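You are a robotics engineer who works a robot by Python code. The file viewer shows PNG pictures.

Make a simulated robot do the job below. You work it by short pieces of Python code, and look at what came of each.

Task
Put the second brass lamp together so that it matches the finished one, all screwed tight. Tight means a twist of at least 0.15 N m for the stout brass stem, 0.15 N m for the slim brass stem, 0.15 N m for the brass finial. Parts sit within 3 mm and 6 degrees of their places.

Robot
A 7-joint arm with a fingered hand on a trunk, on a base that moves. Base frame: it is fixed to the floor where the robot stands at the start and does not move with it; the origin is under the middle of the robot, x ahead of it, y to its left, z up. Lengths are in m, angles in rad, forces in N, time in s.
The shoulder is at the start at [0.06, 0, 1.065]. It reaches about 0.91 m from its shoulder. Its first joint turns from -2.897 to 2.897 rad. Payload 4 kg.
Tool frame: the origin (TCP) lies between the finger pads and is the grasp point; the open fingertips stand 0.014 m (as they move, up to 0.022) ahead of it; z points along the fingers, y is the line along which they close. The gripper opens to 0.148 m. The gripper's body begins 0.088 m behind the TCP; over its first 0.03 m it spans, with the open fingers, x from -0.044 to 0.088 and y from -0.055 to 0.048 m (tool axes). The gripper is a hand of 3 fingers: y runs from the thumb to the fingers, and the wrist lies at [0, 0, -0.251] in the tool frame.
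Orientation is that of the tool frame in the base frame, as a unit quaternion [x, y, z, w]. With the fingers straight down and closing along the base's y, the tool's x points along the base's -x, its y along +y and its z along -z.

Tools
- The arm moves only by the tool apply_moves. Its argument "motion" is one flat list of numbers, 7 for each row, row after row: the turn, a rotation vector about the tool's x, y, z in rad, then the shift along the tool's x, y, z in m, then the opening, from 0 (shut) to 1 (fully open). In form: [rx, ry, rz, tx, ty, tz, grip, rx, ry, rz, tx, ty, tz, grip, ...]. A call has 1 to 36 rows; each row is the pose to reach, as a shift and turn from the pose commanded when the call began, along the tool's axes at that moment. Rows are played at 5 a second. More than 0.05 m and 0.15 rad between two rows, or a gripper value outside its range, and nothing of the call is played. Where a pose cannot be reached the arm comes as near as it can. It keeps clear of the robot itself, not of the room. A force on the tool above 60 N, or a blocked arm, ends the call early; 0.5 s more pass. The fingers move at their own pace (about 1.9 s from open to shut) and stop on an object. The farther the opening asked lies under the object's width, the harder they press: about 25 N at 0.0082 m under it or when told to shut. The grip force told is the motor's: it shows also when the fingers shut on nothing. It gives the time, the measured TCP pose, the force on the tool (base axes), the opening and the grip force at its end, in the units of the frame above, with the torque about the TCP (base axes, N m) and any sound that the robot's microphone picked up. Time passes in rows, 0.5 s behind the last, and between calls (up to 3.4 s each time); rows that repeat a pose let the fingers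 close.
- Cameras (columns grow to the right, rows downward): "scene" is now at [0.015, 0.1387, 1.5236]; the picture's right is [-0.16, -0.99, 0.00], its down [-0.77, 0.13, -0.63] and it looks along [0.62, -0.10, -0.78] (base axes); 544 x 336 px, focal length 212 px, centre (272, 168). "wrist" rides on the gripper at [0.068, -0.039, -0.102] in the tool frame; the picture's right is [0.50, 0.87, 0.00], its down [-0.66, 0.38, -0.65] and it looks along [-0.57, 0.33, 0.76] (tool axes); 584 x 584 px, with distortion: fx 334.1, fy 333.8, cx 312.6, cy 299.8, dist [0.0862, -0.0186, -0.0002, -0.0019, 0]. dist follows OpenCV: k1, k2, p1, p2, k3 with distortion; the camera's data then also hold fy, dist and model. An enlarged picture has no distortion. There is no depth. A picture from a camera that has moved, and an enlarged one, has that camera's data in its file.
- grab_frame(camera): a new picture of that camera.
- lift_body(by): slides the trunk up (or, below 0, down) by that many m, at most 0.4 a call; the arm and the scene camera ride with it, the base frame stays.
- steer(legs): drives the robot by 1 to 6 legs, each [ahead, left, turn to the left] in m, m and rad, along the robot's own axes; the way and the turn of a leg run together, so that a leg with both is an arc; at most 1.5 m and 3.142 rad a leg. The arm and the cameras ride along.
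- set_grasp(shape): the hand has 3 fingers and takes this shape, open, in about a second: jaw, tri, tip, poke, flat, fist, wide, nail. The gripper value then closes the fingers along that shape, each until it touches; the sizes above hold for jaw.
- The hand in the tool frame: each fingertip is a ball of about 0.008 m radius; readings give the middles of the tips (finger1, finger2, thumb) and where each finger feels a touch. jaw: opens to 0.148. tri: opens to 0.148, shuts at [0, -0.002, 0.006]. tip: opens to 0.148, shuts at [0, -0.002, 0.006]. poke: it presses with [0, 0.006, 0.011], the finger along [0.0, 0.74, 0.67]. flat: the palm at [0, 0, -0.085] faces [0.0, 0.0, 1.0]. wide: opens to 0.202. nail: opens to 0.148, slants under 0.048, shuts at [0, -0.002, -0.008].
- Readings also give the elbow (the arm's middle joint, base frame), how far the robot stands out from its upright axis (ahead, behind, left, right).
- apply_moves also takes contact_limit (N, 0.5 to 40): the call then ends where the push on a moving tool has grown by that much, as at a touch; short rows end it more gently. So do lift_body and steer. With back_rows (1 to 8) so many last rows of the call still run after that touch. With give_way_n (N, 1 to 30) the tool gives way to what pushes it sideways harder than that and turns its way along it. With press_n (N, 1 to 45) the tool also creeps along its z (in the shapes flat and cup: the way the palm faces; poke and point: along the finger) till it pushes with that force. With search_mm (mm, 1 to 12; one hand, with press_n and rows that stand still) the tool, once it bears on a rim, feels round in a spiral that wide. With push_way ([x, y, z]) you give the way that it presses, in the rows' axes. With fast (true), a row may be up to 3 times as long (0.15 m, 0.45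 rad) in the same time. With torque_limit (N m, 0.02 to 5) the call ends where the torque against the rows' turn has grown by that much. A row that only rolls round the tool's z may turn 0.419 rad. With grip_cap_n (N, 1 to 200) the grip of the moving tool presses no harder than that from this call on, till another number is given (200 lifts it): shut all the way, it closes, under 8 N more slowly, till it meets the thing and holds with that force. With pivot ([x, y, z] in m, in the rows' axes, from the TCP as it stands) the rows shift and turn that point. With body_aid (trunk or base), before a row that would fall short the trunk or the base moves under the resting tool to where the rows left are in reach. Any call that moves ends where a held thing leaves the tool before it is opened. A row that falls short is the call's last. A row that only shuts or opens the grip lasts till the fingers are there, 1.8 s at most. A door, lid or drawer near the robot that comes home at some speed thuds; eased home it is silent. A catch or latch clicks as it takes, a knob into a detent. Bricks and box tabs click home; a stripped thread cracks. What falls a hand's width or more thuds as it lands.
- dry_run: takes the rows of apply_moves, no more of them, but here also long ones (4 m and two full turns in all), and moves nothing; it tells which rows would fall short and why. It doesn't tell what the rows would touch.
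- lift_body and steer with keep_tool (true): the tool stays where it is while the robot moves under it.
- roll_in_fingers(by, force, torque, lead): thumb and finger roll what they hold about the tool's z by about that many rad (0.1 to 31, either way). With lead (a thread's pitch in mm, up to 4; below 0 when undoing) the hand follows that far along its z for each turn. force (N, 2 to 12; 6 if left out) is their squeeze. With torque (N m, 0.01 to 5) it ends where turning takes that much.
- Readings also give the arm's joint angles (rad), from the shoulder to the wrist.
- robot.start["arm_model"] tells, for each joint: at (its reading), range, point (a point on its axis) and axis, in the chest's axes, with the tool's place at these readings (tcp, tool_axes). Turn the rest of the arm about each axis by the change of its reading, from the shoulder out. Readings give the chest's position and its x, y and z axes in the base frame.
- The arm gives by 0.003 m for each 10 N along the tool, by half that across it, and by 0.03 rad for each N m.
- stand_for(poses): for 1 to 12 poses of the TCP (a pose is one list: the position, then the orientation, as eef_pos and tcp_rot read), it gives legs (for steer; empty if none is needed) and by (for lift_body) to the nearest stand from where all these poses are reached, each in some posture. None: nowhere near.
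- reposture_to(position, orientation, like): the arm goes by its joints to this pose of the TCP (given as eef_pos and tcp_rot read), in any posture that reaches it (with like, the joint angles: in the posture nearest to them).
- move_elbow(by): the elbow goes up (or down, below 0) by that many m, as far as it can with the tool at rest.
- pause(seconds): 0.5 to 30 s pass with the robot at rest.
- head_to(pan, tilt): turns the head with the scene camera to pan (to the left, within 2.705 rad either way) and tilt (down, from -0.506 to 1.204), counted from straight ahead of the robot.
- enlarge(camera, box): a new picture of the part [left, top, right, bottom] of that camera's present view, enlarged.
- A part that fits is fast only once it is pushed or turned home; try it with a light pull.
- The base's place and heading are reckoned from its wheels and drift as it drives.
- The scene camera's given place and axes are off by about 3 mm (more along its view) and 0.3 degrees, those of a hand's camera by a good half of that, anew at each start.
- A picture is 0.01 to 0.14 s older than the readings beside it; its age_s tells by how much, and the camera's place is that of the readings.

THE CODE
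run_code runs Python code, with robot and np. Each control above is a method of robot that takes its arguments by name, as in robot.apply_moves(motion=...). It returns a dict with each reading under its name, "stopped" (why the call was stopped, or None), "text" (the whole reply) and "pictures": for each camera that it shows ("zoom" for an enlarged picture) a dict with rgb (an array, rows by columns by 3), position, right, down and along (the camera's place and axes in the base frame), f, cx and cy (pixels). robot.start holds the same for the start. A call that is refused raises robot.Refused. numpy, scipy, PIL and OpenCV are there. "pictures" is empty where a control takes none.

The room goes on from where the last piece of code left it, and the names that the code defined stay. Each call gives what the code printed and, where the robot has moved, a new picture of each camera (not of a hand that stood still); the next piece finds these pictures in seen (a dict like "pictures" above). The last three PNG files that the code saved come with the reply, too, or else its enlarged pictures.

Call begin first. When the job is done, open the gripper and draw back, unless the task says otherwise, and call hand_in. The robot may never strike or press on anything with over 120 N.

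Request:
begin()

```text
The code runs in /workdir/runs/start0.
time_s: 0.0
eef_pos: [0.3412, -0.2021, 1.0909]
tcp_rot: [0.0, 1.0, -0.001, 0.0]
force: [-0.7, 0.3, 0.1]
torque: [0.02, -0.03, -0.02]
grip_width: 0.1479
grasp_force: 0.0
shape: jaw
fingertips: [[0.0707, 0.0409, 0.0059], [-0.0713, 0.0415, 0.0063], [0.001, -0.0827, 0.0058]]
joint angles: [-0.063, -0.04, -0.665, 1.902, -0.026, 1.271, -2.164]
elbow: [0.0777, -0.0241, 1.4026]
trunk travel left (down, up): [-0.5, 0.09]
robot x, y, heading: [0.0022, -0.0023, 0.001]
stands out: [0.424, 0.285, 0.325, 0.292]
chest position: [-0.0011, -0.0006, 1.0648]
chest axes: [[1.0, 0.0, 0.0], [0.0, 1.0, 0.0], [0.0, 0.0, 1.0]]
head pan, tilt: [-0.162, 0.89]
at 0 s; pictures: scene, wrist
```

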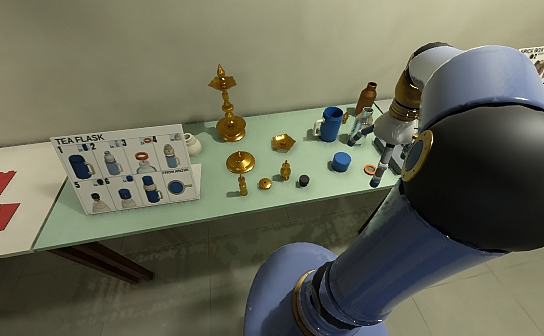

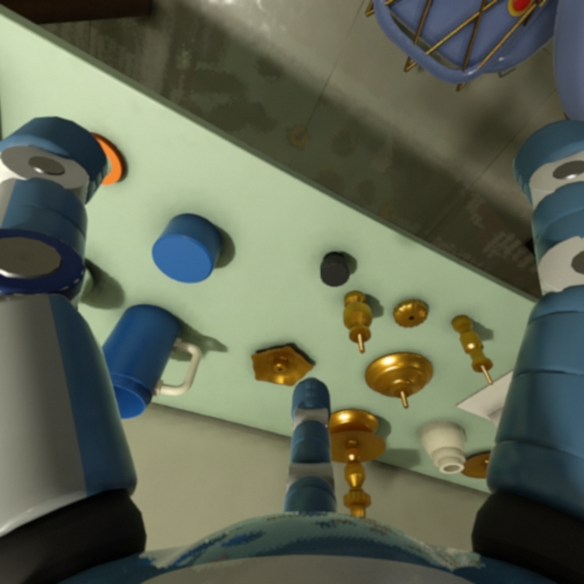

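```python
print(robot.start.keys())
print(robot.start['arm_model'])
for k,v in robot.start['pictures'].items():
    print(k,{a:b for a,b in v.items() if a!='rgb'})
r=robot.enlarge(camera='scene',box=[190,55,330,205])
r=robot.enlarge(camera='scene',box=[200,55,260,150])
r=robot.enlarge(camera='scene',box=[220,125,320,205])
```

```text
dict_keys(['stopped', 'text', 'time_s', 'eef_pos', 'tcp_rot', 'force', 'torque', 'grip_width', 'grasp_force', 'shape', 'fingertips', 'joint angles', 'elbow', 'trunk travel left (down, up)', 'robot x, y, heading', 'stands out', 'chest position', 'chest axes', 'head pan, tilt', 'pictures', 'arm_model'])
{'at': [-0.06301, -0.04014, -0.66497, 1.90241, -0.02601, 1.27095, -2.16456], 'range': [[-2.86234, 2.86234], [-1.46608, 2.05949], [-2.56563, 2.56563], [0.03491, 2.56563], [-2.86234, 2.86234], [-2.00713, 2.00713], [-3.00197, 3.00197]], 'point': [[0.06, 0.0, -0.1617], [0.06, 0.0, 0.0002], [0.0559, -0.0003, 0.1011], [0.0766, -0.0216, 0.3377], [0.1669, -0.0837, 0.342], [0.341, -0.2013, 0.277], [0.341, -0.2013, 0.207]], 'axis': [[0.0, 0.0, -1.0], [-0.0629, 0.998, 0.0], [-0.0401, -0.0026, 0.9992], [0.5658, 0.8242, 0.0248], [0.7918, -0.5346, -0.2954], [0.5596, 0.8288, -0.0001], [-0.0001, 0.0, -1.0]], 'slides': [False, False, False, False, False, False, False], 'tcp': [0.341, -0.2013, 0.0263], 'tool_axes': [[-1.0, 0.0, 0.0001], [0.0, 1.0, 0.0], [-0.0001, 0.0, -1.0]]}
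scene {'position': array([0.015 , 0.1387, 1.5236]), 'right': array([-0.1615, -0.9869,  0.    ]), 'down': array([-0.7672,  0.1256, -0.629 ]), 'along': array([ 0.6208, -0.1016, -0.7774]), 'f': 211.8, 'cx': 272.0, 'cy': 168.0, 'age_s': 0.041}
wrist {'position': array([ 0.2731, -0.2402,  1.193 ]), 'right': array([-0.501 ,  0.8654, -0.0015]), 'down': array([0.6546, 0.3801, 0.6535]), 'along': array([ 0.5662,  0.3263, -0.7569]), 'f': 334.1, 'cx': 312.6, 'cy': 299.8, 'fy': 333.8, 'dist': array([ 0.0862, -0.0186, -0.0002, -0.0019,  0.    ]), 'model': 'radial', 'age_s': 0.05}
at 0 s; pictures: 002_zoom.png, 003_zoom.png, 004_zoom.png
```

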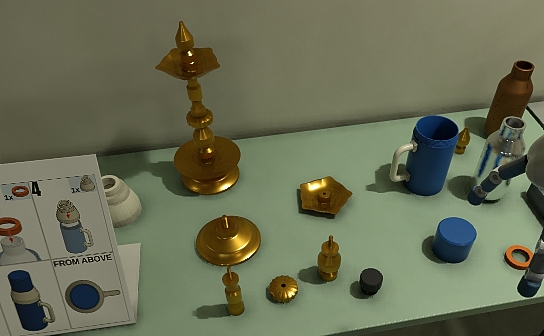

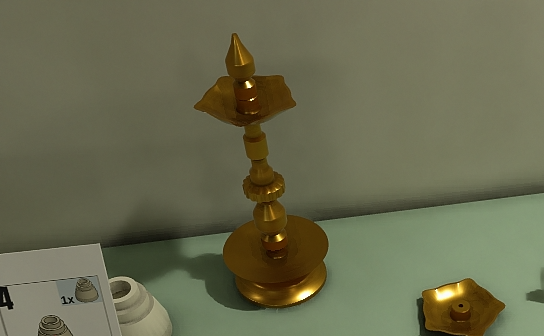

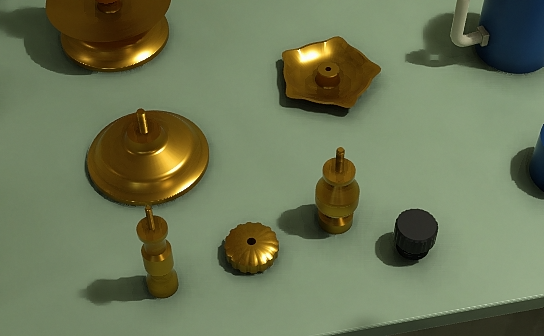

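```python
r=robot.enlarge(camera='wrist',box=[310,270,510,470])
r=robot.enlarge(camera='wrist',box=[390,380,510,500])
r=robot.enlarge(camera='scene',box=[300,70,400,190])
```

```text
at 0 s; pictures: 005_zoom.png, 006_zoom.png, 007_zoom.png
```

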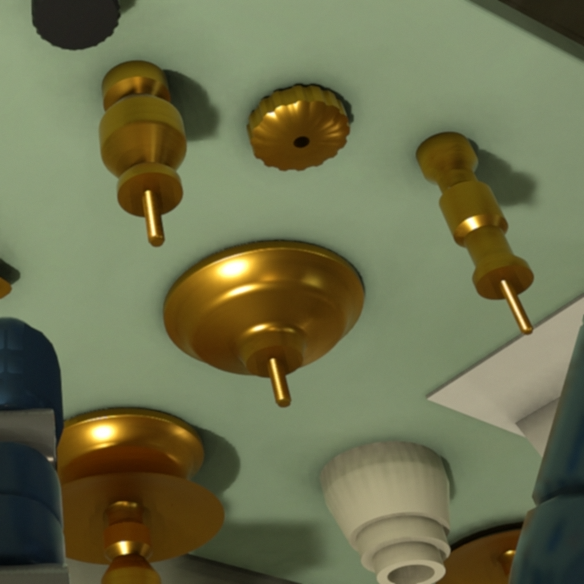

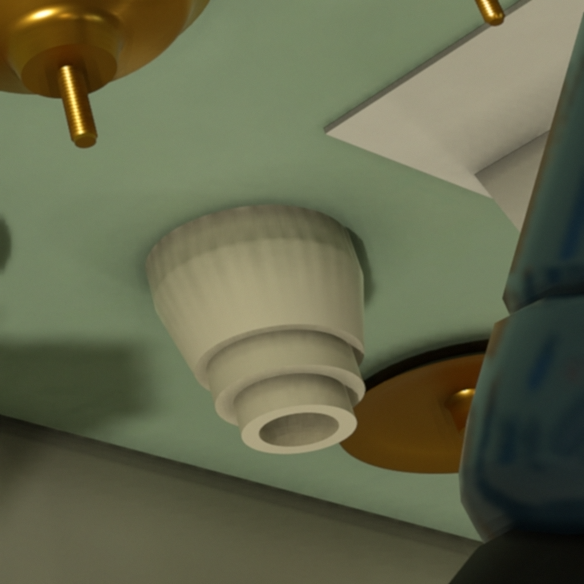

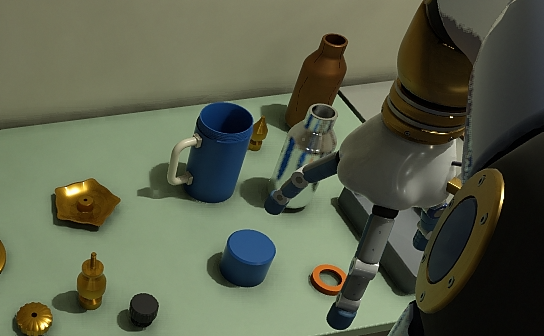

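```python
import cv2, time
from PIL import Image, ImageDraw
from scipy.spatial.transform import Rotation as Rot
np.set_printoptions(precision=4,suppress=True,linewidth=150)
def ray(p,u,v):
    if 'dist' in p and p.get('dist') is not None:
        K=np.array([[p['f'],0,p['cx']],[0,p.get('fy',p['f']),p['cy']],[0,0,1]])
        x,y=cv2.undistortPoints(np.array([[[u,v]]],float),K,np.array(p['dist']))[0,0]
    else:
        x=(u-p['cx'])/p['f'];y=(v-p['cy'])/p.get('fy',p['f'])
    d=x*np.array(p['right'])+y*np.array(p['down'])+np.array(p['along'])
    return np.array(p['position']),d/np.linalg.norm(d)
def proj(p,X):
    X=np.atleast_2d(np.array(X,float))-p['position']
    c=np.stack([X@p['right'],X@p['down'],X@p['along']],1)
    if 'dist' in p and p.get('dist') is not None:
        K=np.array([[p['f'],0,p['cx']],[0,p.get('fy',p['f']),p['cy']],[0,0,1]])
        return cv2.projectPoints(c,np.zeros(3),np.zeros(3),K,np.array(p['dist']))[0][:,0]
    return np.stack([p['f']*c[:,0]/c[:,2]+p['cx'],p.get('fy',p['f'])*c[:,1]/c[:,2]+p['cy']],1)
def tri(*obs):
    A=np.zeros((3,3));b=np.zeros(3);rs=[ray(*o) for o in obs]
    for o,d in rs:
        M=np.eye(3)-np.outer(d,d);A+=M;b+=M@o
    X=np.linalg.solve(A,b)
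    return X,[round(float(np.linalg.norm(np.cross(X-o,d))),4) for o,d in rs]
def onz(p,u,v,z):
    o,d=ray(p,u,v);return o+d*(z-o[2])/d[2]
def zoom(cam,box):
    return robot.enlarge(camera=cam,box=[int(b) for b in box])['pictures']['zoom']
S0=robot.start['pictures']['scene'];W0=robot.start['pictures']['wrist']
zs=zoom('scene',[220,125,320,205]); zw=zoom('wrist',[310,270,510,470])
print({a:b for a,b in zs.items() if a!='rgb'});print({a:b for a,b in zw.items() if a!='rgb'})
print('base stud',tri((zs,140.5,111),(zw,284,403)))
print('stout stud',tri((zs,340,150),(zw,157,241)))
print('slim stud',tri((zs,148,208),(zw,527,330)))
print('ring hole',tri((zs,252,241),(zw,302,142)))
print('bowl',tri((zs,328,69),(W0,283,368)))
```

```text
{'position': array([0.015 , 0.1387, 1.5236]), 'right': array([-0.1615, -0.9869,  0.    ]), 'down': array([-0.7672,  0.1256, -0.629 ]), 'along': array([ 0.6208, -0.1016, -0.7774]), 'f': 889.8, 'cx': 280.4, 'cy': 180.6, 'age_s': 0.041}
{'position': array([ 0.2731, -0.2402,  1.193 ]), 'right': array([-0.501 ,  0.8654, -0.0015]), 'down': array([0.6546, 0.3801, 0.6535]), 'along': array([ 0.5662,  0.3263, -0.7569]), 'f': 991.4, 'cx': 9.7, 'cy': 88.3, 'age_s': 0.05}
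base stud (array([0.6609, 0.1787, 0.8574]), [0.0001, 0.0001])
stout stud (array([ 0.5454, -0.0048,  0.8925]), [0.0008, 0.0008])
slim stud (array([0.4957, 0.1767, 0.9066]), [0.0003, 0.0003])
ring hole (array([0.5183, 0.0846, 0.8037]), [0.0004, 0.0004])
bowl (array([ 0.7406, -0.0356,  0.8043]), [0.0028, 0.0028])
at 0 s; pictures: 008_zoom.png, 009_zoom.png
```

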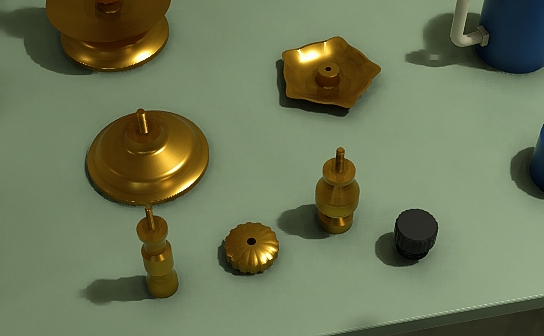

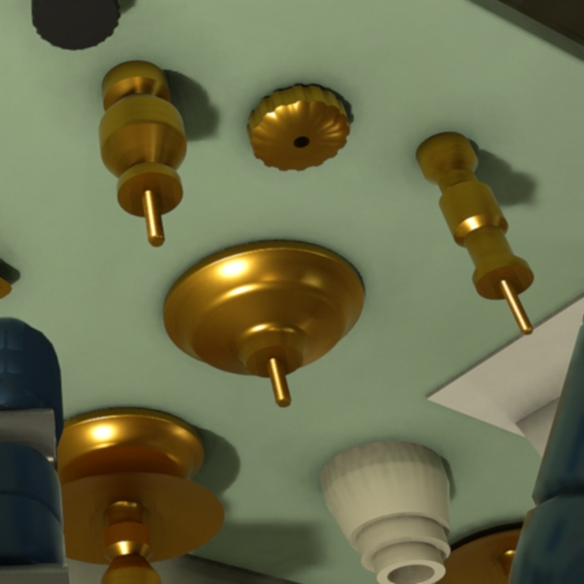

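```python
for n,uv in dict(tfl=(34,248),tfr=(390,184),tbl=(60,142),tbr=(370,104),signL=(87,214),signR=(199,197),lamp=(232,132),mug=(329,134),fin=(345,119),cup=(191,148)).items():
    print(n,onz(S0,*uv,0.78))
def save(p,name,scale=1):
    im=Image.fromarray(p['rgb'])
    if scale!=1: im=im.resize((int(im.width*scale),int(im.height*scale)),Image.LANCZOS)
    im.save(name)
r=robot.head_to(pan=0.5,tilt=0.8); p=robot.grab_frame(camera='scene')['pictures']['scene']; save(p,'a.png',1.5)
r=robot.head_to(pan=0.0,tilt=1.2); p=robot.grab_frame(camera='scene')['pictures']['scene']; save(p,'b.png',1.5)
r=robot.head_to(pan=0.0,tilt=0.75); print(r['text'])
```

```text
tfl [0.3905 0.9115 0.78  ]
tfr [ 0.4413 -0.44    0.78  ]
tbl [0.946  1.0635 0.78  ]
tbr [ 0.9999 -0.6161  0.78  ]
signL [0.4993 0.7795 0.78  ]
signR [0.5071 0.3589 0.78  ]
lamp [0.8819 0.2091 0.78  ]
mug [ 0.7851 -0.2871  0.78  ]
fin [ 0.8889 -0.4153  0.78  ]
cup [0.7969 0.4121 0.78  ]
time_s: 4.1
eef_pos: [0.3412, -0.2021, 1.0909]
tcp_rot: [0.0, 1.0, -0.001, 0.0]
force: [-0.3, -0.2, 0.7]
torque: [0.01, 0.04, -0.01]
grip_width: 0.1479
grasp_force: 0.1
shape: jaw
fingertips: [[0.0707, 0.0409, 0.0059], [-0.0713, 0.0415, 0.0063], [0.001, -0.0827, 0.0058]]
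joint angles: [-0.063, -0.04, -0.665, 1.902, -0.026, 1.271, -2.164]
elbow: [0.0777, -0.0241, 1.4026]
trunk travel left (down, up): [-0.5, 0.09]
robot x, y, heading: [0.0022, -0.0023, 0.001]
stands out: [0.424, 0.285, 0.329, 0.292]
chest position: [-0.0011, -0.0006, 1.0648]
chest axes: [[1.0, 0.0, 0.0], [0.0, 1.0, 0.0], [0.0, 0.0, 1.0]]
head pan, tilt: [0.0, 0.752]
at 4 s; pictures: scene, wrist, a.png, b.png
```

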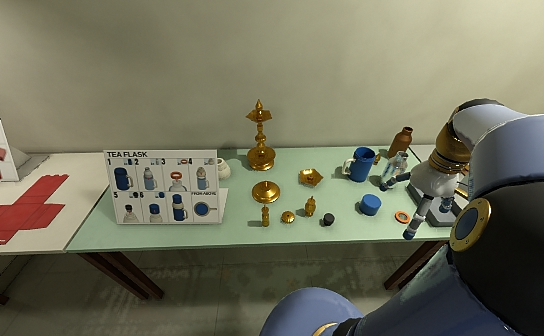

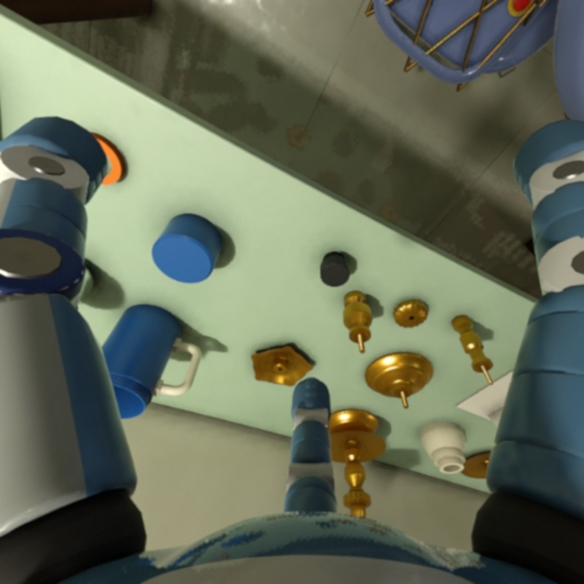

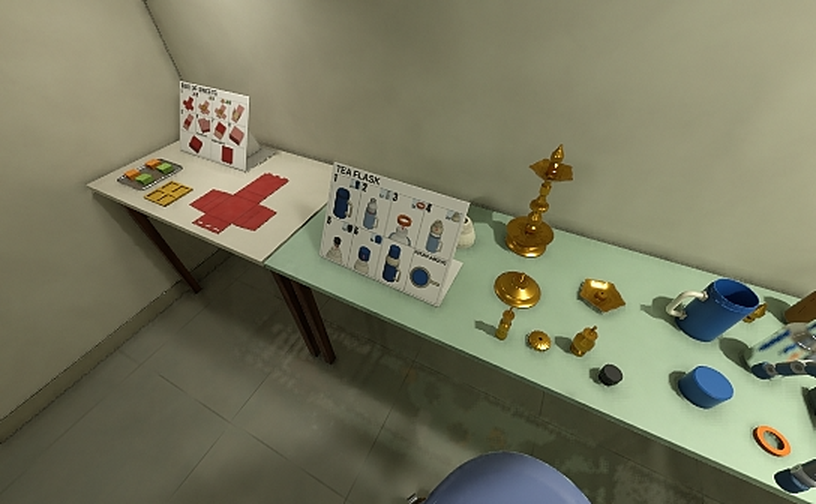

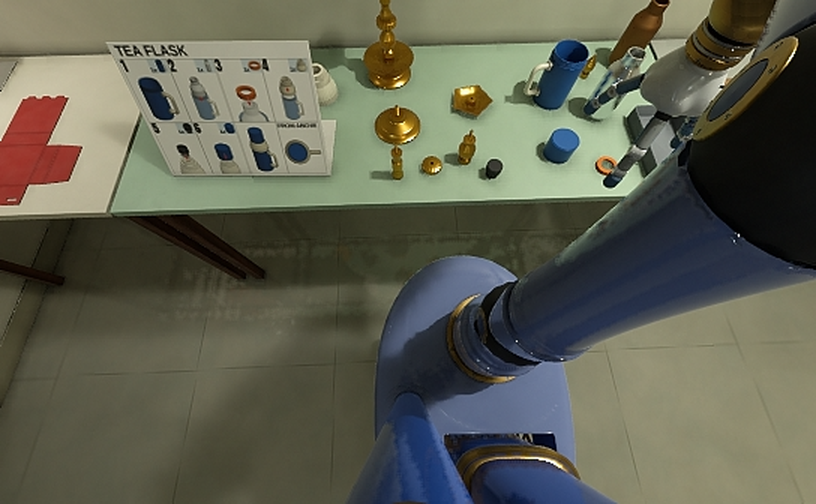

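```python
ST={'last':robot.start,'grip':1.0}
def upd(r):
    ST['last']=r; return r
def cur():
    r=ST['last']; return np.array(r['eef_pos'],float),Rot.from_quat(r['tcp_rot'])
def brief(r):
    print('t',r['time_s'],'pos',r['eef_pos'],'rot',r['tcp_rot'],'F',r['force'],'T',r['torque'],'w',r['grip_width'],'gf',r['grasp_force'],'stop:',r['stopped'])
    print('   q',r['joint angles'],'elbow',r['elbow'],'base',r['robot x, y, heading'],'chest',r['chest position'])
def Rdown(yaw_deg=0):
    return Rot.from_euler('z',yaw_deg,degrees=True)*Rot.from_quat([0,1,0,0])
def rows_to(p,R=None,g=None,step=0.03,astep=0.12,frm=None,hold=0):
    p0,R0=frm if frm is not None else cur()
    if R is None:R=R0
    if g is None:g=ST['grip']
    d=R0.inv().apply(np.array(p,float)-p0); rv=(R0.inv()*R).as_rotvec()
    n=int(max(1,np.ceil(np.linalg.norm(d)/step-1e-9),np.ceil(np.linalg.norm(rv)/astep-1e-9)))
    rows=[list(rv*i/n)+list(d*i/n)+[g] for i in range(1,n+1)]
    return rows+[rows[-1]]*hold
def flat(rows): return [float(x) for r in rows for x in r]
def goto(p,R=None,g=None,step=0.03,astep=0.12,hold=0,verbose=True,**kw):
    if R is None:R=cur()[1]
    if g is not None: ST['grip']=g
    while True:
        rows=rows_to(p,R,g,step,astep,hold=hold)
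        more=len(rows)>36
        r=upd(robot.apply_moves(motion=flat(rows[:36]),**kw))
        if r['stopped'] or not more: break
    if verbose: brief(r)
    return r
def dry(p,R=None,g=None):
    r=robot.dry_run(motion=flat(rows_to(p,R,g,step=0.1,astep=0.3)));print(r['text']);return r
upd(r)
S1=robot.grab_frame(camera='scene')['pictures']['scene']
print(onz(S1,261,160,0.78))
z1=zoom('scene',[215,95,305,175])
z2=zoom('scene',[340,120,430,190])
dry([0.5,0.1,1.1],Rdown(0))
print(robot.stand_for(poses=[[0.66,0.18,0.85,0,1,0,0],[0.66,0.18,1.2,0,1,0,0]])['text'])
print(robot.stand_for(poses=[[0.89,-0.41,0.82,0,1,0,0]])['text'])
print(robot.stand_for(poses=[[0.83,0.55,0.80,0,1,0,0]])['text'])
```

```text
[0.8926 0.2099 0.78  ]
every row is in reach
fingertips at the last pose, as now bent (base frame): [[0.429, 0.142, 1.095], [0.571, 0.142, 1.095], [0.5, 0.019, 1.095]]
legs: [[0.225, 0.15, 0.0]]
by: 0.0
legs: [[0.3, -0.3, 0.0]]
by: 0.0
legs: [[0.3, 0.375, 0.0]]
by: 0.0
at 4 s; pictures: scene, wrist, 017_zoom.png, 018_zoom.png
```

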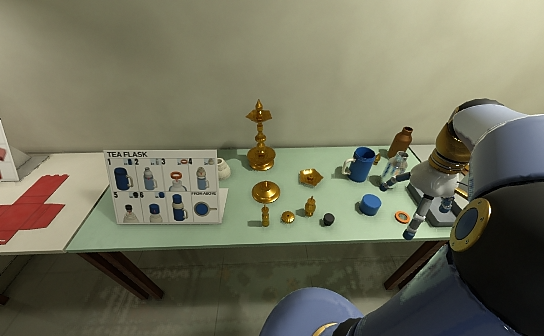

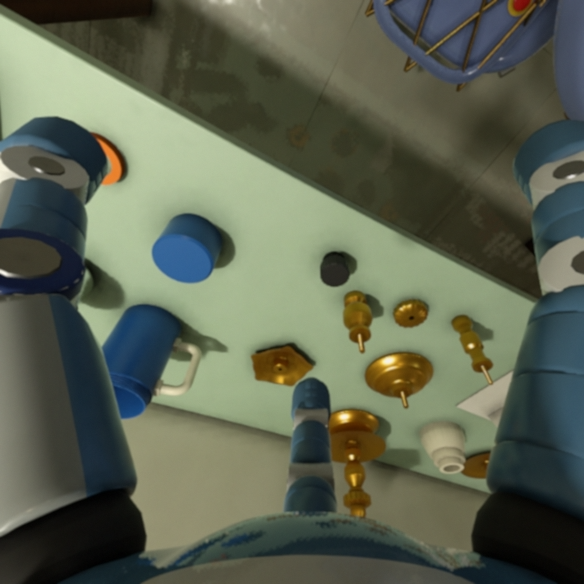

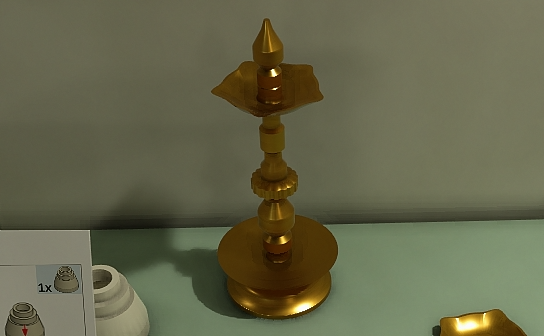

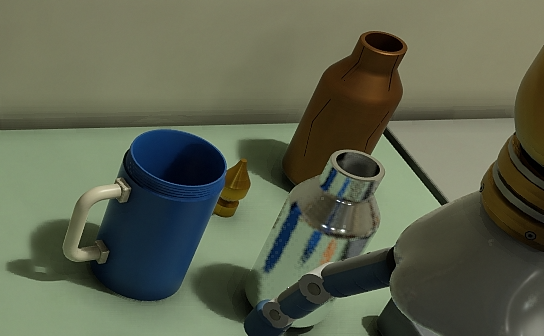

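```python
r=goto([0.47,0.05,1.10],Rdown(-10))
W1=robot.grab_frame(camera='wrist')['pictures']['wrist']
```

```text
t 6.5 pos [0.47, 0.0501, 1.1009] rot [0.084, 0.996, 0.0, -0.002] F [0.2, 0.7, -0.1] T [0.03, -0.03, 0.02] w 0.1479 gf 0.0 stop: None
   q [-0.374, 0.173, -0.29, 1.637, 0.051, 1.344, -1.326] elbow [0.1497, 0.0244, 1.3887] base [0.0022, -0.0023, 0.001] chest [-0.0012, -0.0007, 1.0648]
at 6 s; pictures: scene, wrist
```

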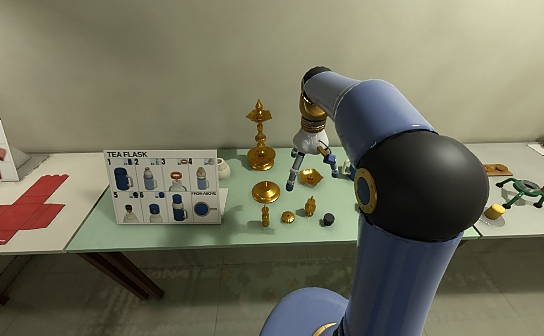

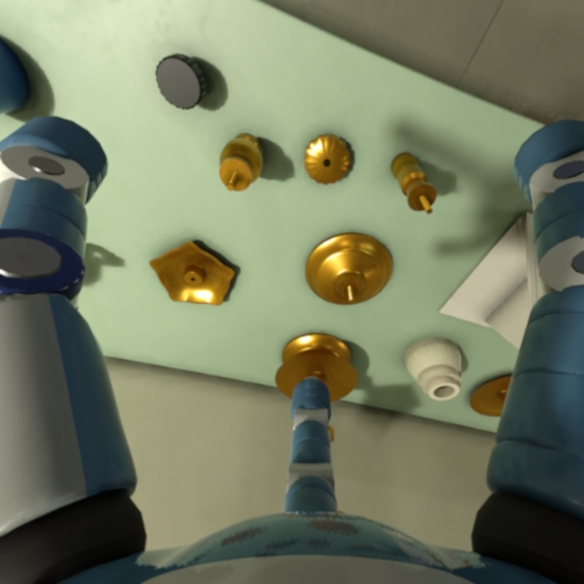

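```python
za=zoom('wrist',[205,110,445,350]);zb=zoom('wrist',[140,220,250,330]);zc=zoom('wrist',[390,290,540,440])
```

```text
at 6 s; pictures: 027_zoom.png, 028_zoom.png, 029_zoom.png
```

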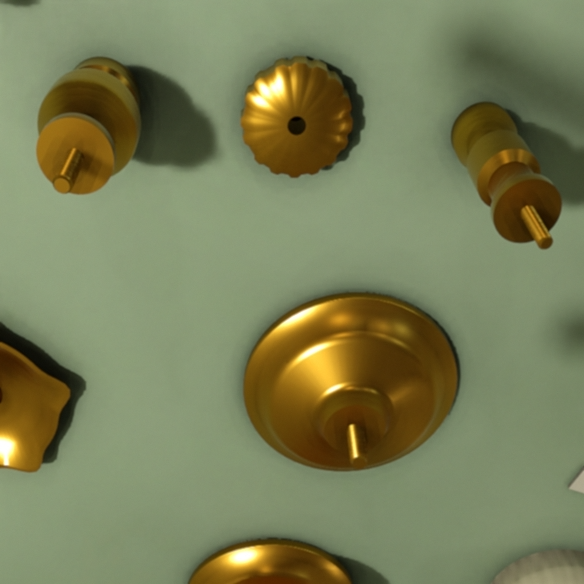

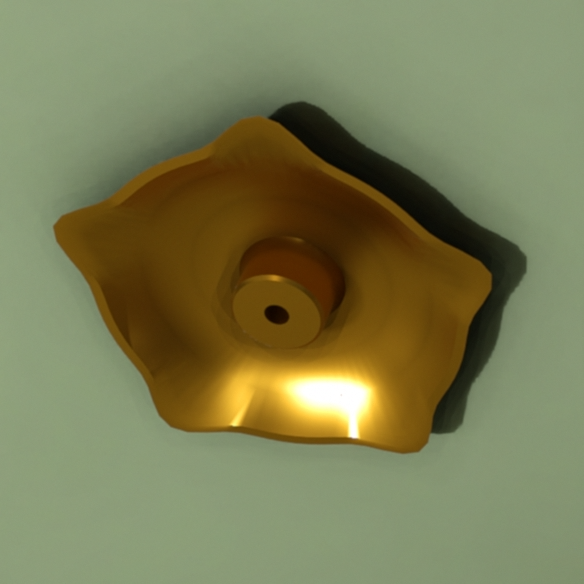

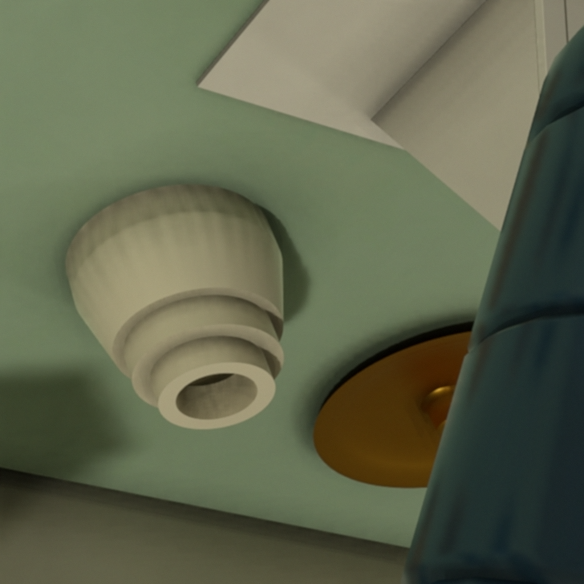

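```python
print('base stud',tri((zs,140.5,111),(zw,284,403),(za,359,460)))
print('stout stud',tri((zs,340,150),(zw,157,241),(za,62,185)))
print('slim stud',tri((zs,148,208),(zw,527,330),(za,545,243)))
print('ring hole',tri((zs,252,241),(zw,302,142),(za,296,125)))
print('bowl',tri((zs,328,69),(zb,277,315)))
print('base stud foot',tri((zs,143,131),(zw,273,360),(za,353,427)))
print('stout stud foot',tri((zs,339,170),(zw,150,193),(za,76,153)))
print('slim stud foot',tri((zs,152,228),(zw,505,283),(za,527,209)))
def fitcircle(P):
    P=np.array(P)[:,:2];A=np.c_[2*P,np.ones(len(P))];s=np.linalg.lstsq(A,(P**2).sum(1),rcond=None)[0]
    c=s[:2];r=np.sqrt(s[2]+c@c);return c,r,np.std(np.linalg.norm(P-c,axis=1))
for z in (0.775,0.78,0.785,0.79):
    print(z,'base',fitcircle([onz(za,u,v,z) for u,v in [(244,385),(360,293),(459,378),(350,470),(275,320),(430,315),(270,440),(430,440)]]))
    print(z,'plate',fitcircle([onz(zc,u,v,z) for u,v in [(314,435),(340,385),(400,348),(465,331),(340,472),(390,487),(430,486)]]))
print('stout top',fitcircle([onz(za,u,v,0.866) for u,v in [(37,152),(75,113),(114,155),(78,194)]]))
print('slim top',fitcircle([onz(za,u,v,0.88) for u,v in [(493,208),(527,177),(561,205),(525,242)]]))
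print('ring',fitcircle([onz(za,u,v,0.795) for u,v in [(241,120),(297,58),(353,118),(297,177)]]))
print('bowl hub',fitcircle([onz(zb,u,v,0.805) for u,v in [(232,308),(275,278),(322,318),(280,348)]]))
print('bowl hole',fitcircle([onz(zb,u,v,0.805) for u,v in [(264,314),(276,305),(289,316),(278,325)]]))
print('bowl tips',[onz(zb,u,v,0.805) for u,v in [(55,228),(254,118),(490,273),(422,450),(168,424)]])
```

```text
base stud (array([0.6606, 0.1782, 0.8575]), [0.0006, 0.0003, 0.0008])
stout stud (array([ 0.5452, -0.0051,  0.8927]), [0.0008, 0.0008, 0.0004])
slim stud (array([0.4961, 0.1768, 0.9064]), [0.0001, 0.0005, 0.0004])
ring hole (array([0.5189, 0.0849, 0.8033]), [0.0003, 0.0006, 0.0005])
bowl (array([ 0.7466, -0.0374,  0.8019]), [0.0005, 0.0005])
base stud foot (array([0.6625, 0.1791, 0.8252]), [0.0008, 0.0005, 0.0012])
stout stud foot (array([ 0.5442, -0.0055,  0.8635]), [0.0014, 0.0007, 0.0007])
slim stud foot (array([0.4953, 0.1763, 0.8781]), [0.0002, 0.0003, 0.0004])
0.775 base (array([0.6685, 0.1845]), np.float64(0.06907334032545137), np.float64(0.001107354419128204))
0.775 plate (array([0.8568, 0.6474]), np.float64(0.07899738106753869), np.float64(0.0007430919722132872))
0.78 base (array([0.6653, 0.1826]), np.float64(0.06826847735265734), np.float64(0.0010944511982108488))
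0.78 plate (array([0.8514, 0.6401]), np.float64(0.07807688023943757), np.float64(0.0007344332449677322))
0.785 base (array([0.6622, 0.1808]), np.float64(0.06746361437985762), np.float64(0.001081547977293463))
0.785 plate (array([0.8461, 0.6328]), np.float64(0.07715637941133772), np.float64(0.0007257745177221809))
0.79 base (array([0.6591, 0.1789]), np.float64(0.06665875140706033), np.float64(0.0010686447563760975))
0.79 plate (array([0.8408, 0.6256]), np.float64(0.07623587858324501), np.float64(0.0007171157904766775))
stout top (array([ 0.5432, -0.0051]), np.float64(0.016241854544844638), np.float64(0.000503473010850313))
slim top (array([0.4954, 0.175 ]), np.float64(0.014107904503372034), np.float64(0.00014006889755740142))
ring (array([0.5197, 0.086 ]), np.float64(0.02755767741110318), np.float64(0.00045991211874931397))
bowl hub (array([ 0.743 , -0.0373]), np.float64(0.012353111586145509), np.float64(6.077397554739862e-05))
bowl hole (array([ 0.7436, -0.0374]), np.float64(0.0034873156968398622), np.float64(5.552847911488135e-05))
bowl tips [array([ 0.7344, -0.0972,  0.805 ]), array([ 0.6812, -0.0512,  0.805 ]), array([0.7086, 0.0156, 0.805 ]), array([0.7798, 0.0099, 0.805 ]), array([ 0.7955, -0.0621,  0.805 ])]
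at 6 s; pictures: none, as the robot has not moved
```

```python
CAM=np.array([0.068,-0.039,-0.102])
_p,_R=np.array(robot.start['eef_pos']),Rot.from_quat(robot.start['tcp_rot'])
RC=np.stack([_R.inv().apply(W0[k]) for k in ('right','down','along')],1)
print(RC, _R.inv().apply(W0['position']-_p))
print('sign top', [ (z,onz(S1,104,151,z),onz(S1,217,149,z)) for z in (0.95,1.0,1.05)])
print('sign bottom', onz(S1,117,223,0.78),onz(S1,221,222,0.78),onz(S1,229,189,0.78))
r=goto([0.40,0.15,1.10],Rdown(-10))
dry([0.40,0.15,1.10],Rdown(-150)); dry([0.40,0.15,1.10],Rdown(-100))
```

```text
[[ 0.501  -0.6546 -0.5662]
 [ 0.8654  0.3788  0.3278]
 [-0.0002 -0.6543  0.7562]] [ 0.0681 -0.0383 -0.102 ]
sign top [(0.95, array([0.7578, 0.8925, 0.95  ]), array([0.7717, 0.396 , 0.95  ])), (1.0, array([0.695, 0.829, 1.   ]), array([0.7077, 0.375 , 1.    ])), (1.05, array([0.6321, 0.7656, 1.05  ]), array([0.6436, 0.3541, 1.05  ]))]
sign bottom [0.501  0.7831 0.78  ] [0.5054 0.3595 0.78  ] [0.6843 0.3531 0.78  ]
t 7.8 pos [0.4014, 0.1501, 1.102] rot [0.09, 0.996, 0.0, 0.003] F [-0.4, 1.0, 0.7] T [-0.07, -0.03, -0.02] w 0.1479 gf 0.1 stop: None
   q [-0.555, 0.042, -0.145, 1.791, 0.005, 1.304, -0.983] elbow [0.1086, 0.0184, 1.4008] base [0.0022, -0.0023, 0.001] chest [-0.0011, -0.0005, 1.0648]
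every row is in reach
fingertips at the last pose, as now bent (base frame): [[0.481, 0.151, 1.092], [0.358, 0.08, 1.092], [0.358, 0.222, 1.092]]
every row is in reach
fingertips at the last pose, as now bent (base frame): [[0.452, 0.214, 1.092], [0.427, 0.074, 1.091], [0.318, 0.165, 1.092]]
at 8 s; pictures: scene, wrist
```

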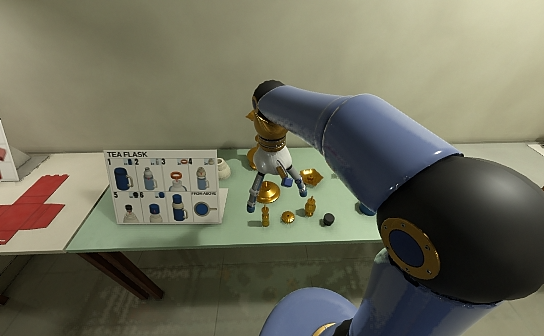

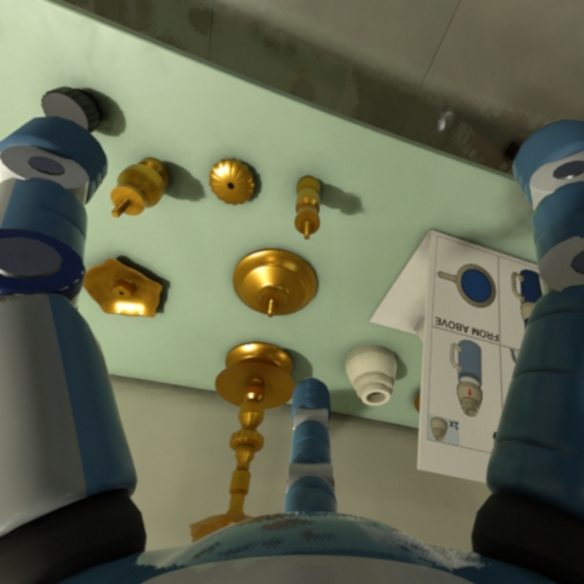

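```python
W2=robot.grab_frame(camera='wrist')['pictures']['wrist']
print('sign corner',tri((S1,217,149),(W2,418,468)))
print('sign foot corner',tri((S1,229,189),(W2,370,320)), tri((S1,221,222),(W2,431,230)))
zl=zoom('wrist',[140,335,350,545])
r=goto([0.42,0.15,1.10],Rdown(-110),verbose=False)
r=goto([0.45,0.15,1.10],Rdown(-200))
W3=robot.grab_frame(camera='wrist')['pictures']['wrist']
```

```text
sign corner (array([0.6487, 0.3569, 1.0439]), [0.0019, 0.0019])
sign foot corner (array([0.6722, 0.3493, 0.7946]), [0.0005, 0.0005]) (array([0.4929, 0.3533, 0.7947]), [0.0031, 0.0031])
t 14.3 pos [0.4517, 0.1501, 1.0992] rot [0.984, -0.176, -0.002, -0.002] F [-0.9, -0.2, 0.7] T [0.0, 0.03, -0.01] w 0.1479 gf 0.0 stop: None
   q [-0.691, 0.192, -0.384, 1.625, 0.079, 1.342, 2.22] elbow [0.1441, 0.0525, 1.3921] base [0.0022, -0.0023, 0.001] chest [-0.001, -0.0005, 1.0647]
at 14 s; pictures: scene, wrist, 035_zoom.png
```

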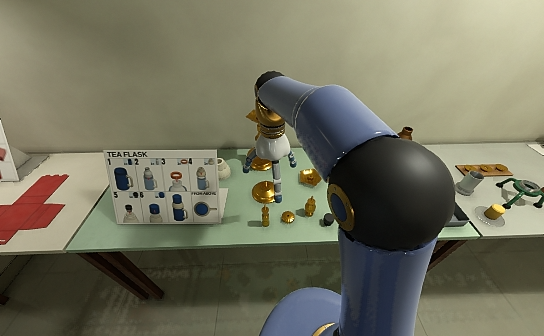

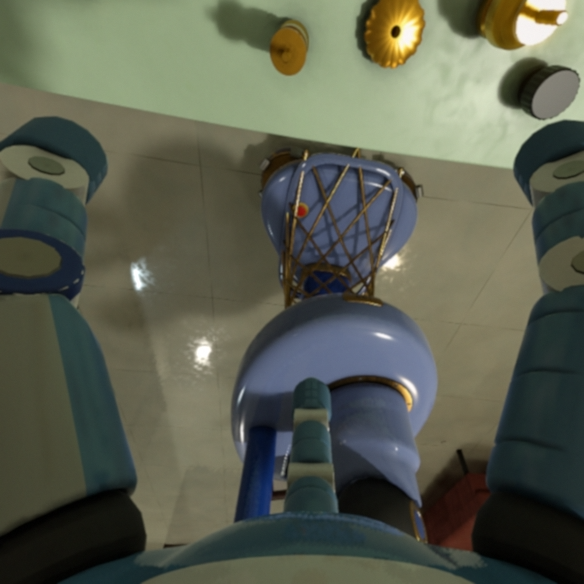

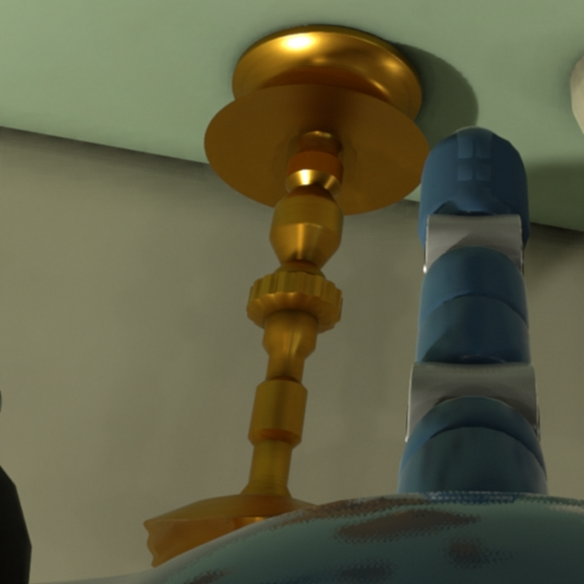

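```python
print('platform front',tri((S1,308,287),(W3,338,293)))
for z in (0.7,0.75,0.8,0.85,0.9): print(z,onz(S1,308,287,z),onz(W3,338,293,z))
print('cage corners', tri((W3,301,211),(W0,519,4)))
print('table edge',onz(W3,100,105,0.785),onz(W3,500,168,0.785))
r=goto([0.40,0.15,1.05],Rdown(-200))
W4=robot.grab_frame(camera='wrist')['pictures']['wrist']
print(r['stands out'])
```

```text
platform front (array([0.2393, 0.0613, 0.8432]), [0.0178, 0.0178])
0.7 [0.2869 0.0209 0.7   ] [0.1252 0.0458 0.7   ]
0.75 [0.271  0.0287 0.75  ] [0.1655 0.0576 0.75  ]
0.8 [0.2552 0.0365 0.8   ] [0.2057 0.0693 0.8   ]
0.85 [0.2394 0.0443 0.85  ] [0.246  0.0811 0.85  ]
0.9 [0.2236 0.0521 0.9   ] [0.2863 0.0929 0.9   ]
cage corners (array([0.0812, 0.1223, 0.2826]), [0.0047, 0.0047])
table edge [0.4025 0.3726 0.785 ] [ 0.4175 -0.0812  0.785 ]
t 15.4 pos [0.3992, 0.1491, 1.0482] rot [0.985, -0.17, 0.0, 0.003] F [0.5, -0.1, -0.1] T [0.01, 0.01, 0.02] w 0.1479 gf 0.1 stop: None
   q [-0.749, 0.073, -0.349, 1.916, 0.021, 1.159, 2.306] elbow [0.1101, 0.0294, 1.3999] base [0.0022, -0.0023, 0.001] chest [-0.001, -0.0004, 1.0647]
[0.505, 0.285, 0.329, 0.261]
at 15 s; pictures: scene, wrist
```

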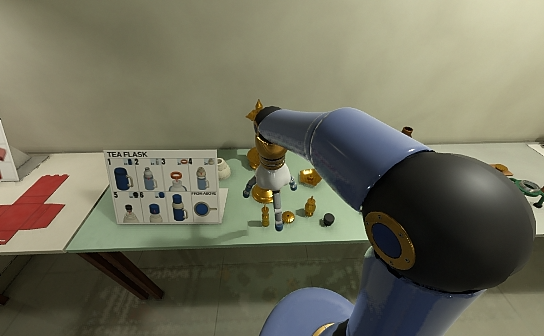

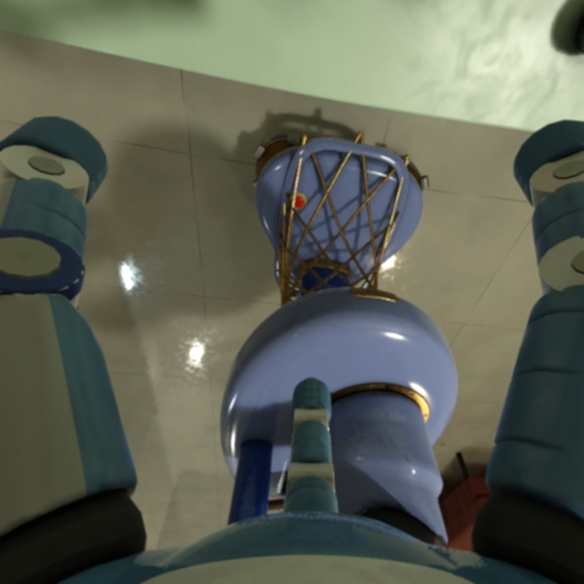

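```python
r=goto([0.27,0.40,1.08],Rdown(-120))
Rt=Rot.from_euler('x',-25,degrees=True)*Rdown(-120)
dry([0.20,0.42,0.85],Rt)
r=goto([0.20,0.42,0.85],Rt)
W5=robot.grab_frame(camera='wrist')['pictures']['wrist']
r=upd(robot.lift_body(by=0.085));brief(r);print(r['trunk travel left (down, up)'])
W6=robot.grab_frame(camera='wrist')['pictures']['wrist']
Image.fromarray(W5['rgb']).save('a.png')
```

```text
t 18.4 pos [0.2696, 0.3989, 1.0821] rot [0.865, 0.502, 0.002, 0.002] F [-1.1, 0.2, -0.3] T [-0.01, -0.02, 0.03] w 0.1479 gf 0.0 stop: None
   q [-1.045, 0.279, 0.056, 1.543, -0.023, 1.316, 1.627] elbow [0.1223, 0.1119, 1.3802] base [0.0022, -0.0023, 0.001] chest [-0.0012, -0.0006, 1.0647]
every row is in reach
fingertips at the last pose, as now bent (base frame): [[0.272, 0.456, 0.827], [0.2, 0.345, 0.879], [0.13, 0.457, 0.828]]
t 20.8 pos [0.2006, 0.4216, 0.8505] rot [0.847, 0.486, -0.111, 0.185] F [0.3, -0.3, 0.3] T [-0.02, 0.0, -0.01] w 0.1479 gf 0.1 stop: None
   q [-1.302, 0.846, 0.009, 1.435, -0.113, 1.285, 1.894] elbow [0.1344, 0.2689, 1.2591] base [0.0022, -0.0023, 0.001] chest [-0.0011, -0.0003, 1.0653]
t 22.4 pos [0.1999, 0.4222, 0.9358] rot [0.847, 0.486, -0.109, 0.184] F [0.1, 0.2, 0.3] T [0.03, -0.01, 0.03] w 0.1479 gf 0.1 stop: None
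   q [-1.299, 0.846, 0.014, 1.433, -0.117, 1.285, 1.895] elbow [0.1323, 0.2658, 1.3455] base [0.0022, -0.0023, 0.001] chest [-0.0008, -0.0001, 1.1494]
[-0.585, 0.005]
at 22 s; pictures: scene, wrist, a.png
```

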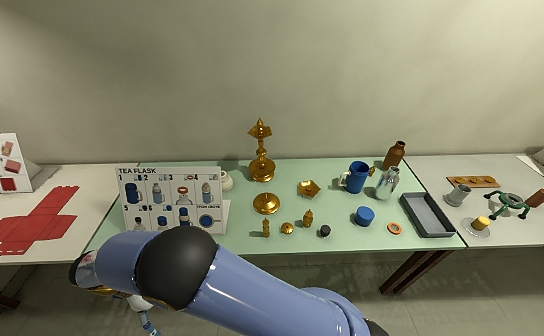

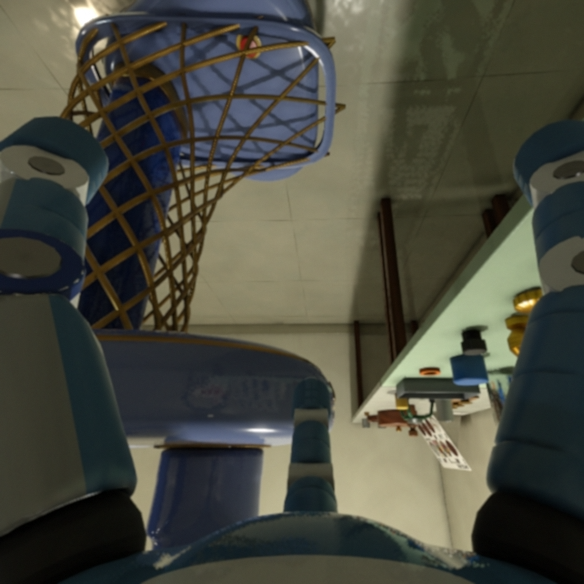

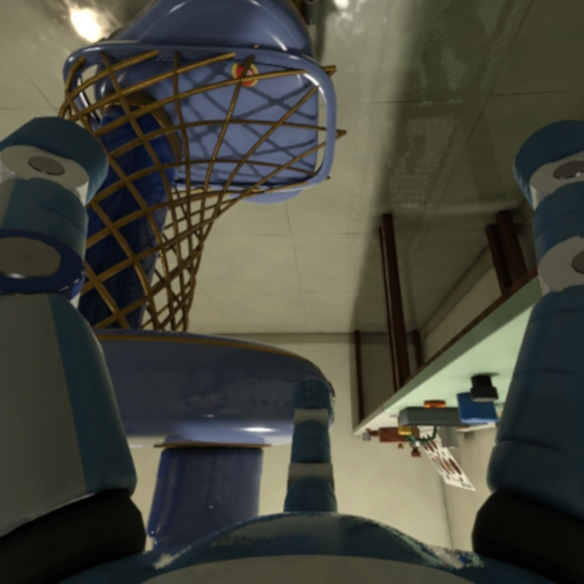

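```python
def ony(p,u,v,y):
    o,d=ray(p,u,v);return o+d*(y-o[1])/d[1]
print(W6['position'])
for y in (-0.1,0.0,0.1):
  print(y,[ony(W6,u,v,y) for u,v in [(334,405),(320,365),(280,346),(200,333),(200,445),(195,300),(345,107)]])
S2=robot.grab_frame(camera='scene')['pictures']['scene']
z3=zoom('scene',[335,135,425,215])
z4=zoom('scene',[225,110,305,190])
```

```text
[0.2032 0.5351 0.9948]
-0.1 [array([ 0.2384, -0.1   ,  0.9161]), array([ 0.2135, -0.1   ,  0.8436]), array([ 0.1353, -0.1   ,  0.8061]), array([-0.0237, -0.1   ,  0.7789]), array([ 0.0073, -0.1   ,  0.9798]), array([-0.0441, -0.1   ,  0.7071]), array([ 0.2862, -0.1   ,  0.1279])]
0.0 [array([0.2329, 0.    , 0.9285]), array([0.2119, 0.    , 0.8674]), array([0.146 , 0.    , 0.8358]), array([0.012 , 0.    , 0.8129]), array([0.0381, 0.    , 0.9821]), array([-0.0052,  0.    ,  0.7524]), array([0.2732, 0.    , 0.2644])]
0.1 [array([0.2273, 0.1   , 0.9409]), array([0.2102, 0.1   , 0.8912]), array([0.1567, 0.1   , 0.8655]), array([0.0478, 0.1   , 0.8469]), array([0.069 , 0.1   , 0.9845]), array([0.0338, 0.1   , 0.7977]), array([0.2601, 0.1   , 0.4009])]
at 22 s; pictures: 051_zoom.png, 052_zoom.png
```

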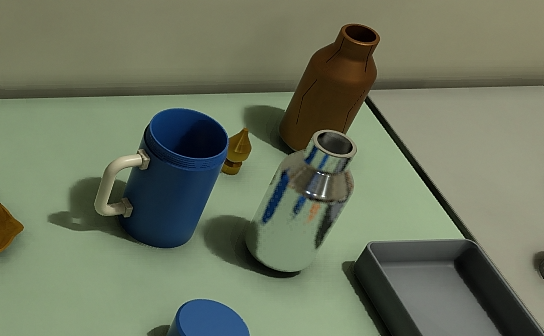

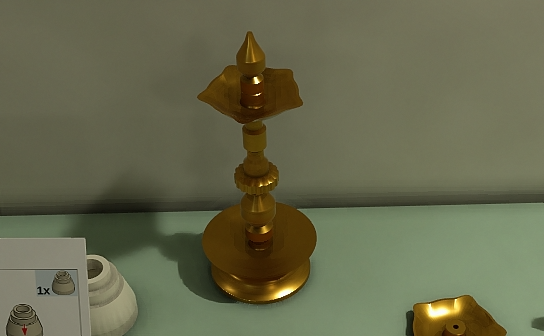

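```python
print('legs',onz(S1,150,298,0),onz(S1,161,296,0),onz(S1,388,293,0),onz(S2,388,293,0))
r=goto([0.27,0.40,1.15],Rdown(-120),verbose=False)
r=goto([0.42,0.05,1.20],Rdown(-30))
r=upd(robot.steer(legs=[[0.0,0.55,0.0],[0.10,0,0]]));brief(r)
```

```text
legs [0.4447 0.9317 0.    ] [0.4561 0.8656 0.    ] [ 0.4722 -0.6038  0.    ] [ 0.4975 -0.6457  0.    ]
t 27.8 pos [0.4213, 0.0499, 1.2028] rot [0.256, 0.967, -0.004, 0.001] F [0.2, 0.4, -0.1] T [0.01, -0.02, 0.0] w 0.1479 gf 0.1 stop: None
   q [-0.463, 0.012, -0.323, 1.775, -0.003, 1.356, -0.911] elbow [0.1032, 0.0051, 1.4848] base [0.0022, -0.0023, 0.001] chest [-0.0009, -0.0002, 1.1493]
t 33.0 pos [0.5149, 0.6015, 1.2016] rot [0.254, 0.967, -0.004, 0.002] F [0.0, -0.1, 0.0] T [0.0, 0.02, 0.01] w 0.1479 gf 0.0 stop: None
   q [-0.464, 0.01, -0.321, 1.775, -0.007, 1.354, -0.904] elbow [0.1952, 0.5537, 1.4856] base [0.0899, 0.551, 0.012] chest [0.0941, 0.5484, 1.1498]
at 33 s; pictures: scene, wrist
```

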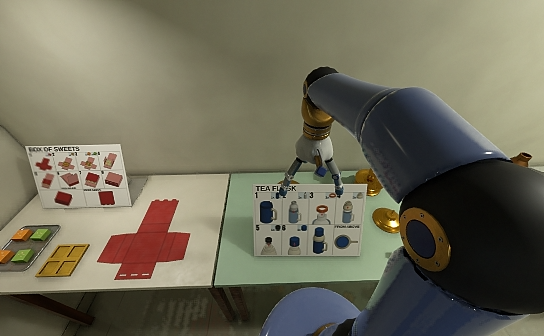

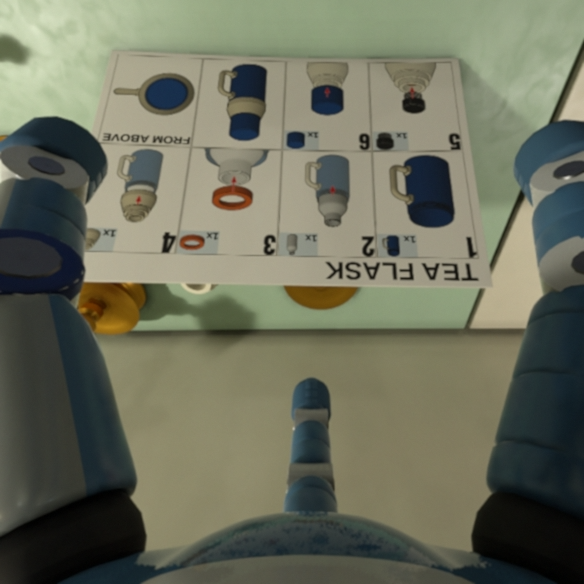

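```python
W7=robot.grab_frame(camera='wrist')['pictures']['wrist']
print('back edge',onz(W7,150,332,0.785),onz(W7,450,329,0.785))
print('sign top',onz(W7,200,284,1.044),onz(W7,492,288,1.044),'foot',onz(W7,113,51,0.79),onz(W7,460,58,0.79))
r=upd(robot.steer(legs=[[0.10,0.03,0]]));brief(r)
dry([0.76,0.62,1.15],Rdown(-30))
r=goto([0.76,0.62,1.15],Rdown(-30))
W8=robot.grab_frame(camera='wrist')['pictures']['wrist']
```

```text
back edge [0.9888 0.2417 0.785 ] [0.9662 0.9014 0.785 ]
sign top [0.6441 0.4894 1.044 ] [0.6439 0.7755 1.044 ] foot [0.4919 0.3571 0.79  ] [0.4912 0.7754 0.79  ]
t 34.8 pos [0.6118, 0.6322, 1.2022] rot [0.254, 0.967, -0.004, 0.002] F [-0.3, 0.4, -0.1] T [0.02, -0.02, 0.02] w 0.1479 gf 0.0 stop: None
   q [-0.464, 0.01, -0.321, 1.775, -0.007, 1.356, -0.904] elbow [0.2926, 0.5865, 1.4861] base [0.1916, 0.5781, 0.007] chest [0.191, 0.5773, 1.1505]
every row is in reach
fingertips at the last pose, as now bent (base frame): [[0.72, 0.69, 1.144], [0.843, 0.619, 1.144], [0.72, 0.548, 1.144]]
t 36.4 pos [0.7599, 0.6194, 1.1484] rot [0.257, 0.966, -0.001, 0.001] F [-0.7, -0.5, -1.2] T [0.01, -0.02, 0.01] w 0.1479 gf 0.0 stop: None
   q [-0.29, 0.489, -0.328, 1.314, 0.154, 1.365, -1.075] elbow [0.4333, 0.6207, 1.4318] base [0.1913, 0.578, 0.007] chest [0.1908, 0.5773, 1.1505]
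at 36 s; pictures: scene, wrist
```

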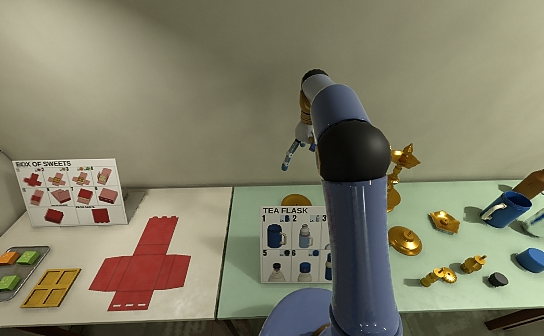

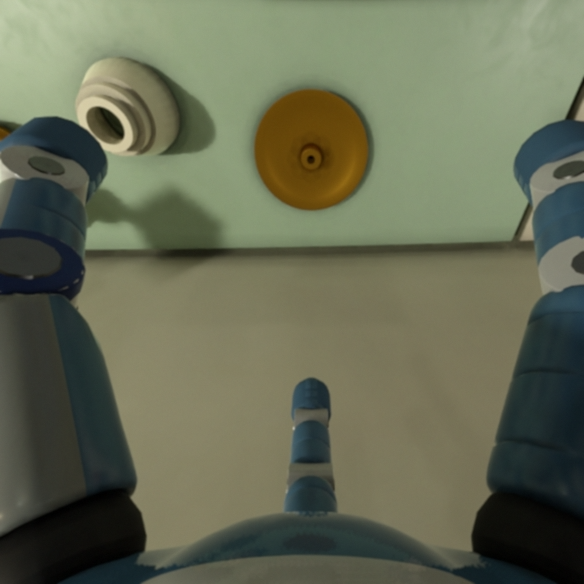

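```python
pa=zoom('wrist',[245,82,380,217])
r=goto([0.78,0.72,1.12],Rdown(-85))
W9=robot.grab_frame(camera='wrist')['pictures']['wrist']
def zoomat(cam,X,half,p=None):
    if p is None: p=robot.grab_frame(camera=cam)['pictures'][cam]
    u,v=proj(p,X)[0]
    H,Wd=p['rgb'].shape[:2]
    hx=half;hy=half*H/Wd
    u=min(max(u,hx),Wd-hx);v=min(max(v,hy),H-hy)
    return zoom(cam,[round(u-hx),round(v-hy),round(u+hx),round(v+hy)])
X=onz(W8,311,158,0.80);print(X)
pb=zoomat('wrist',X,70)
```

```text
t 38.6 pos [0.7801, 0.719, 1.1206] rot [0.677, 0.736, -0.003, -0.001] F [-0.5, 0.1, -1.2] T [-0.05, -0.03, 0.0] w 0.1479 gf 0.1 stop: None
   q [-0.532, 0.66, -0.49, 1.161, 0.295, 1.395, 0.002] elbow [0.4631, 0.6811, 1.3965] base [0.1913, 0.578, 0.007] chest [0.1909, 0.5773, 1.1503]
[0.8304 0.6179 0.8   ]
at 39 s; pictures: scene, wrist, 063_zoom.png, 067_zoom.png
```

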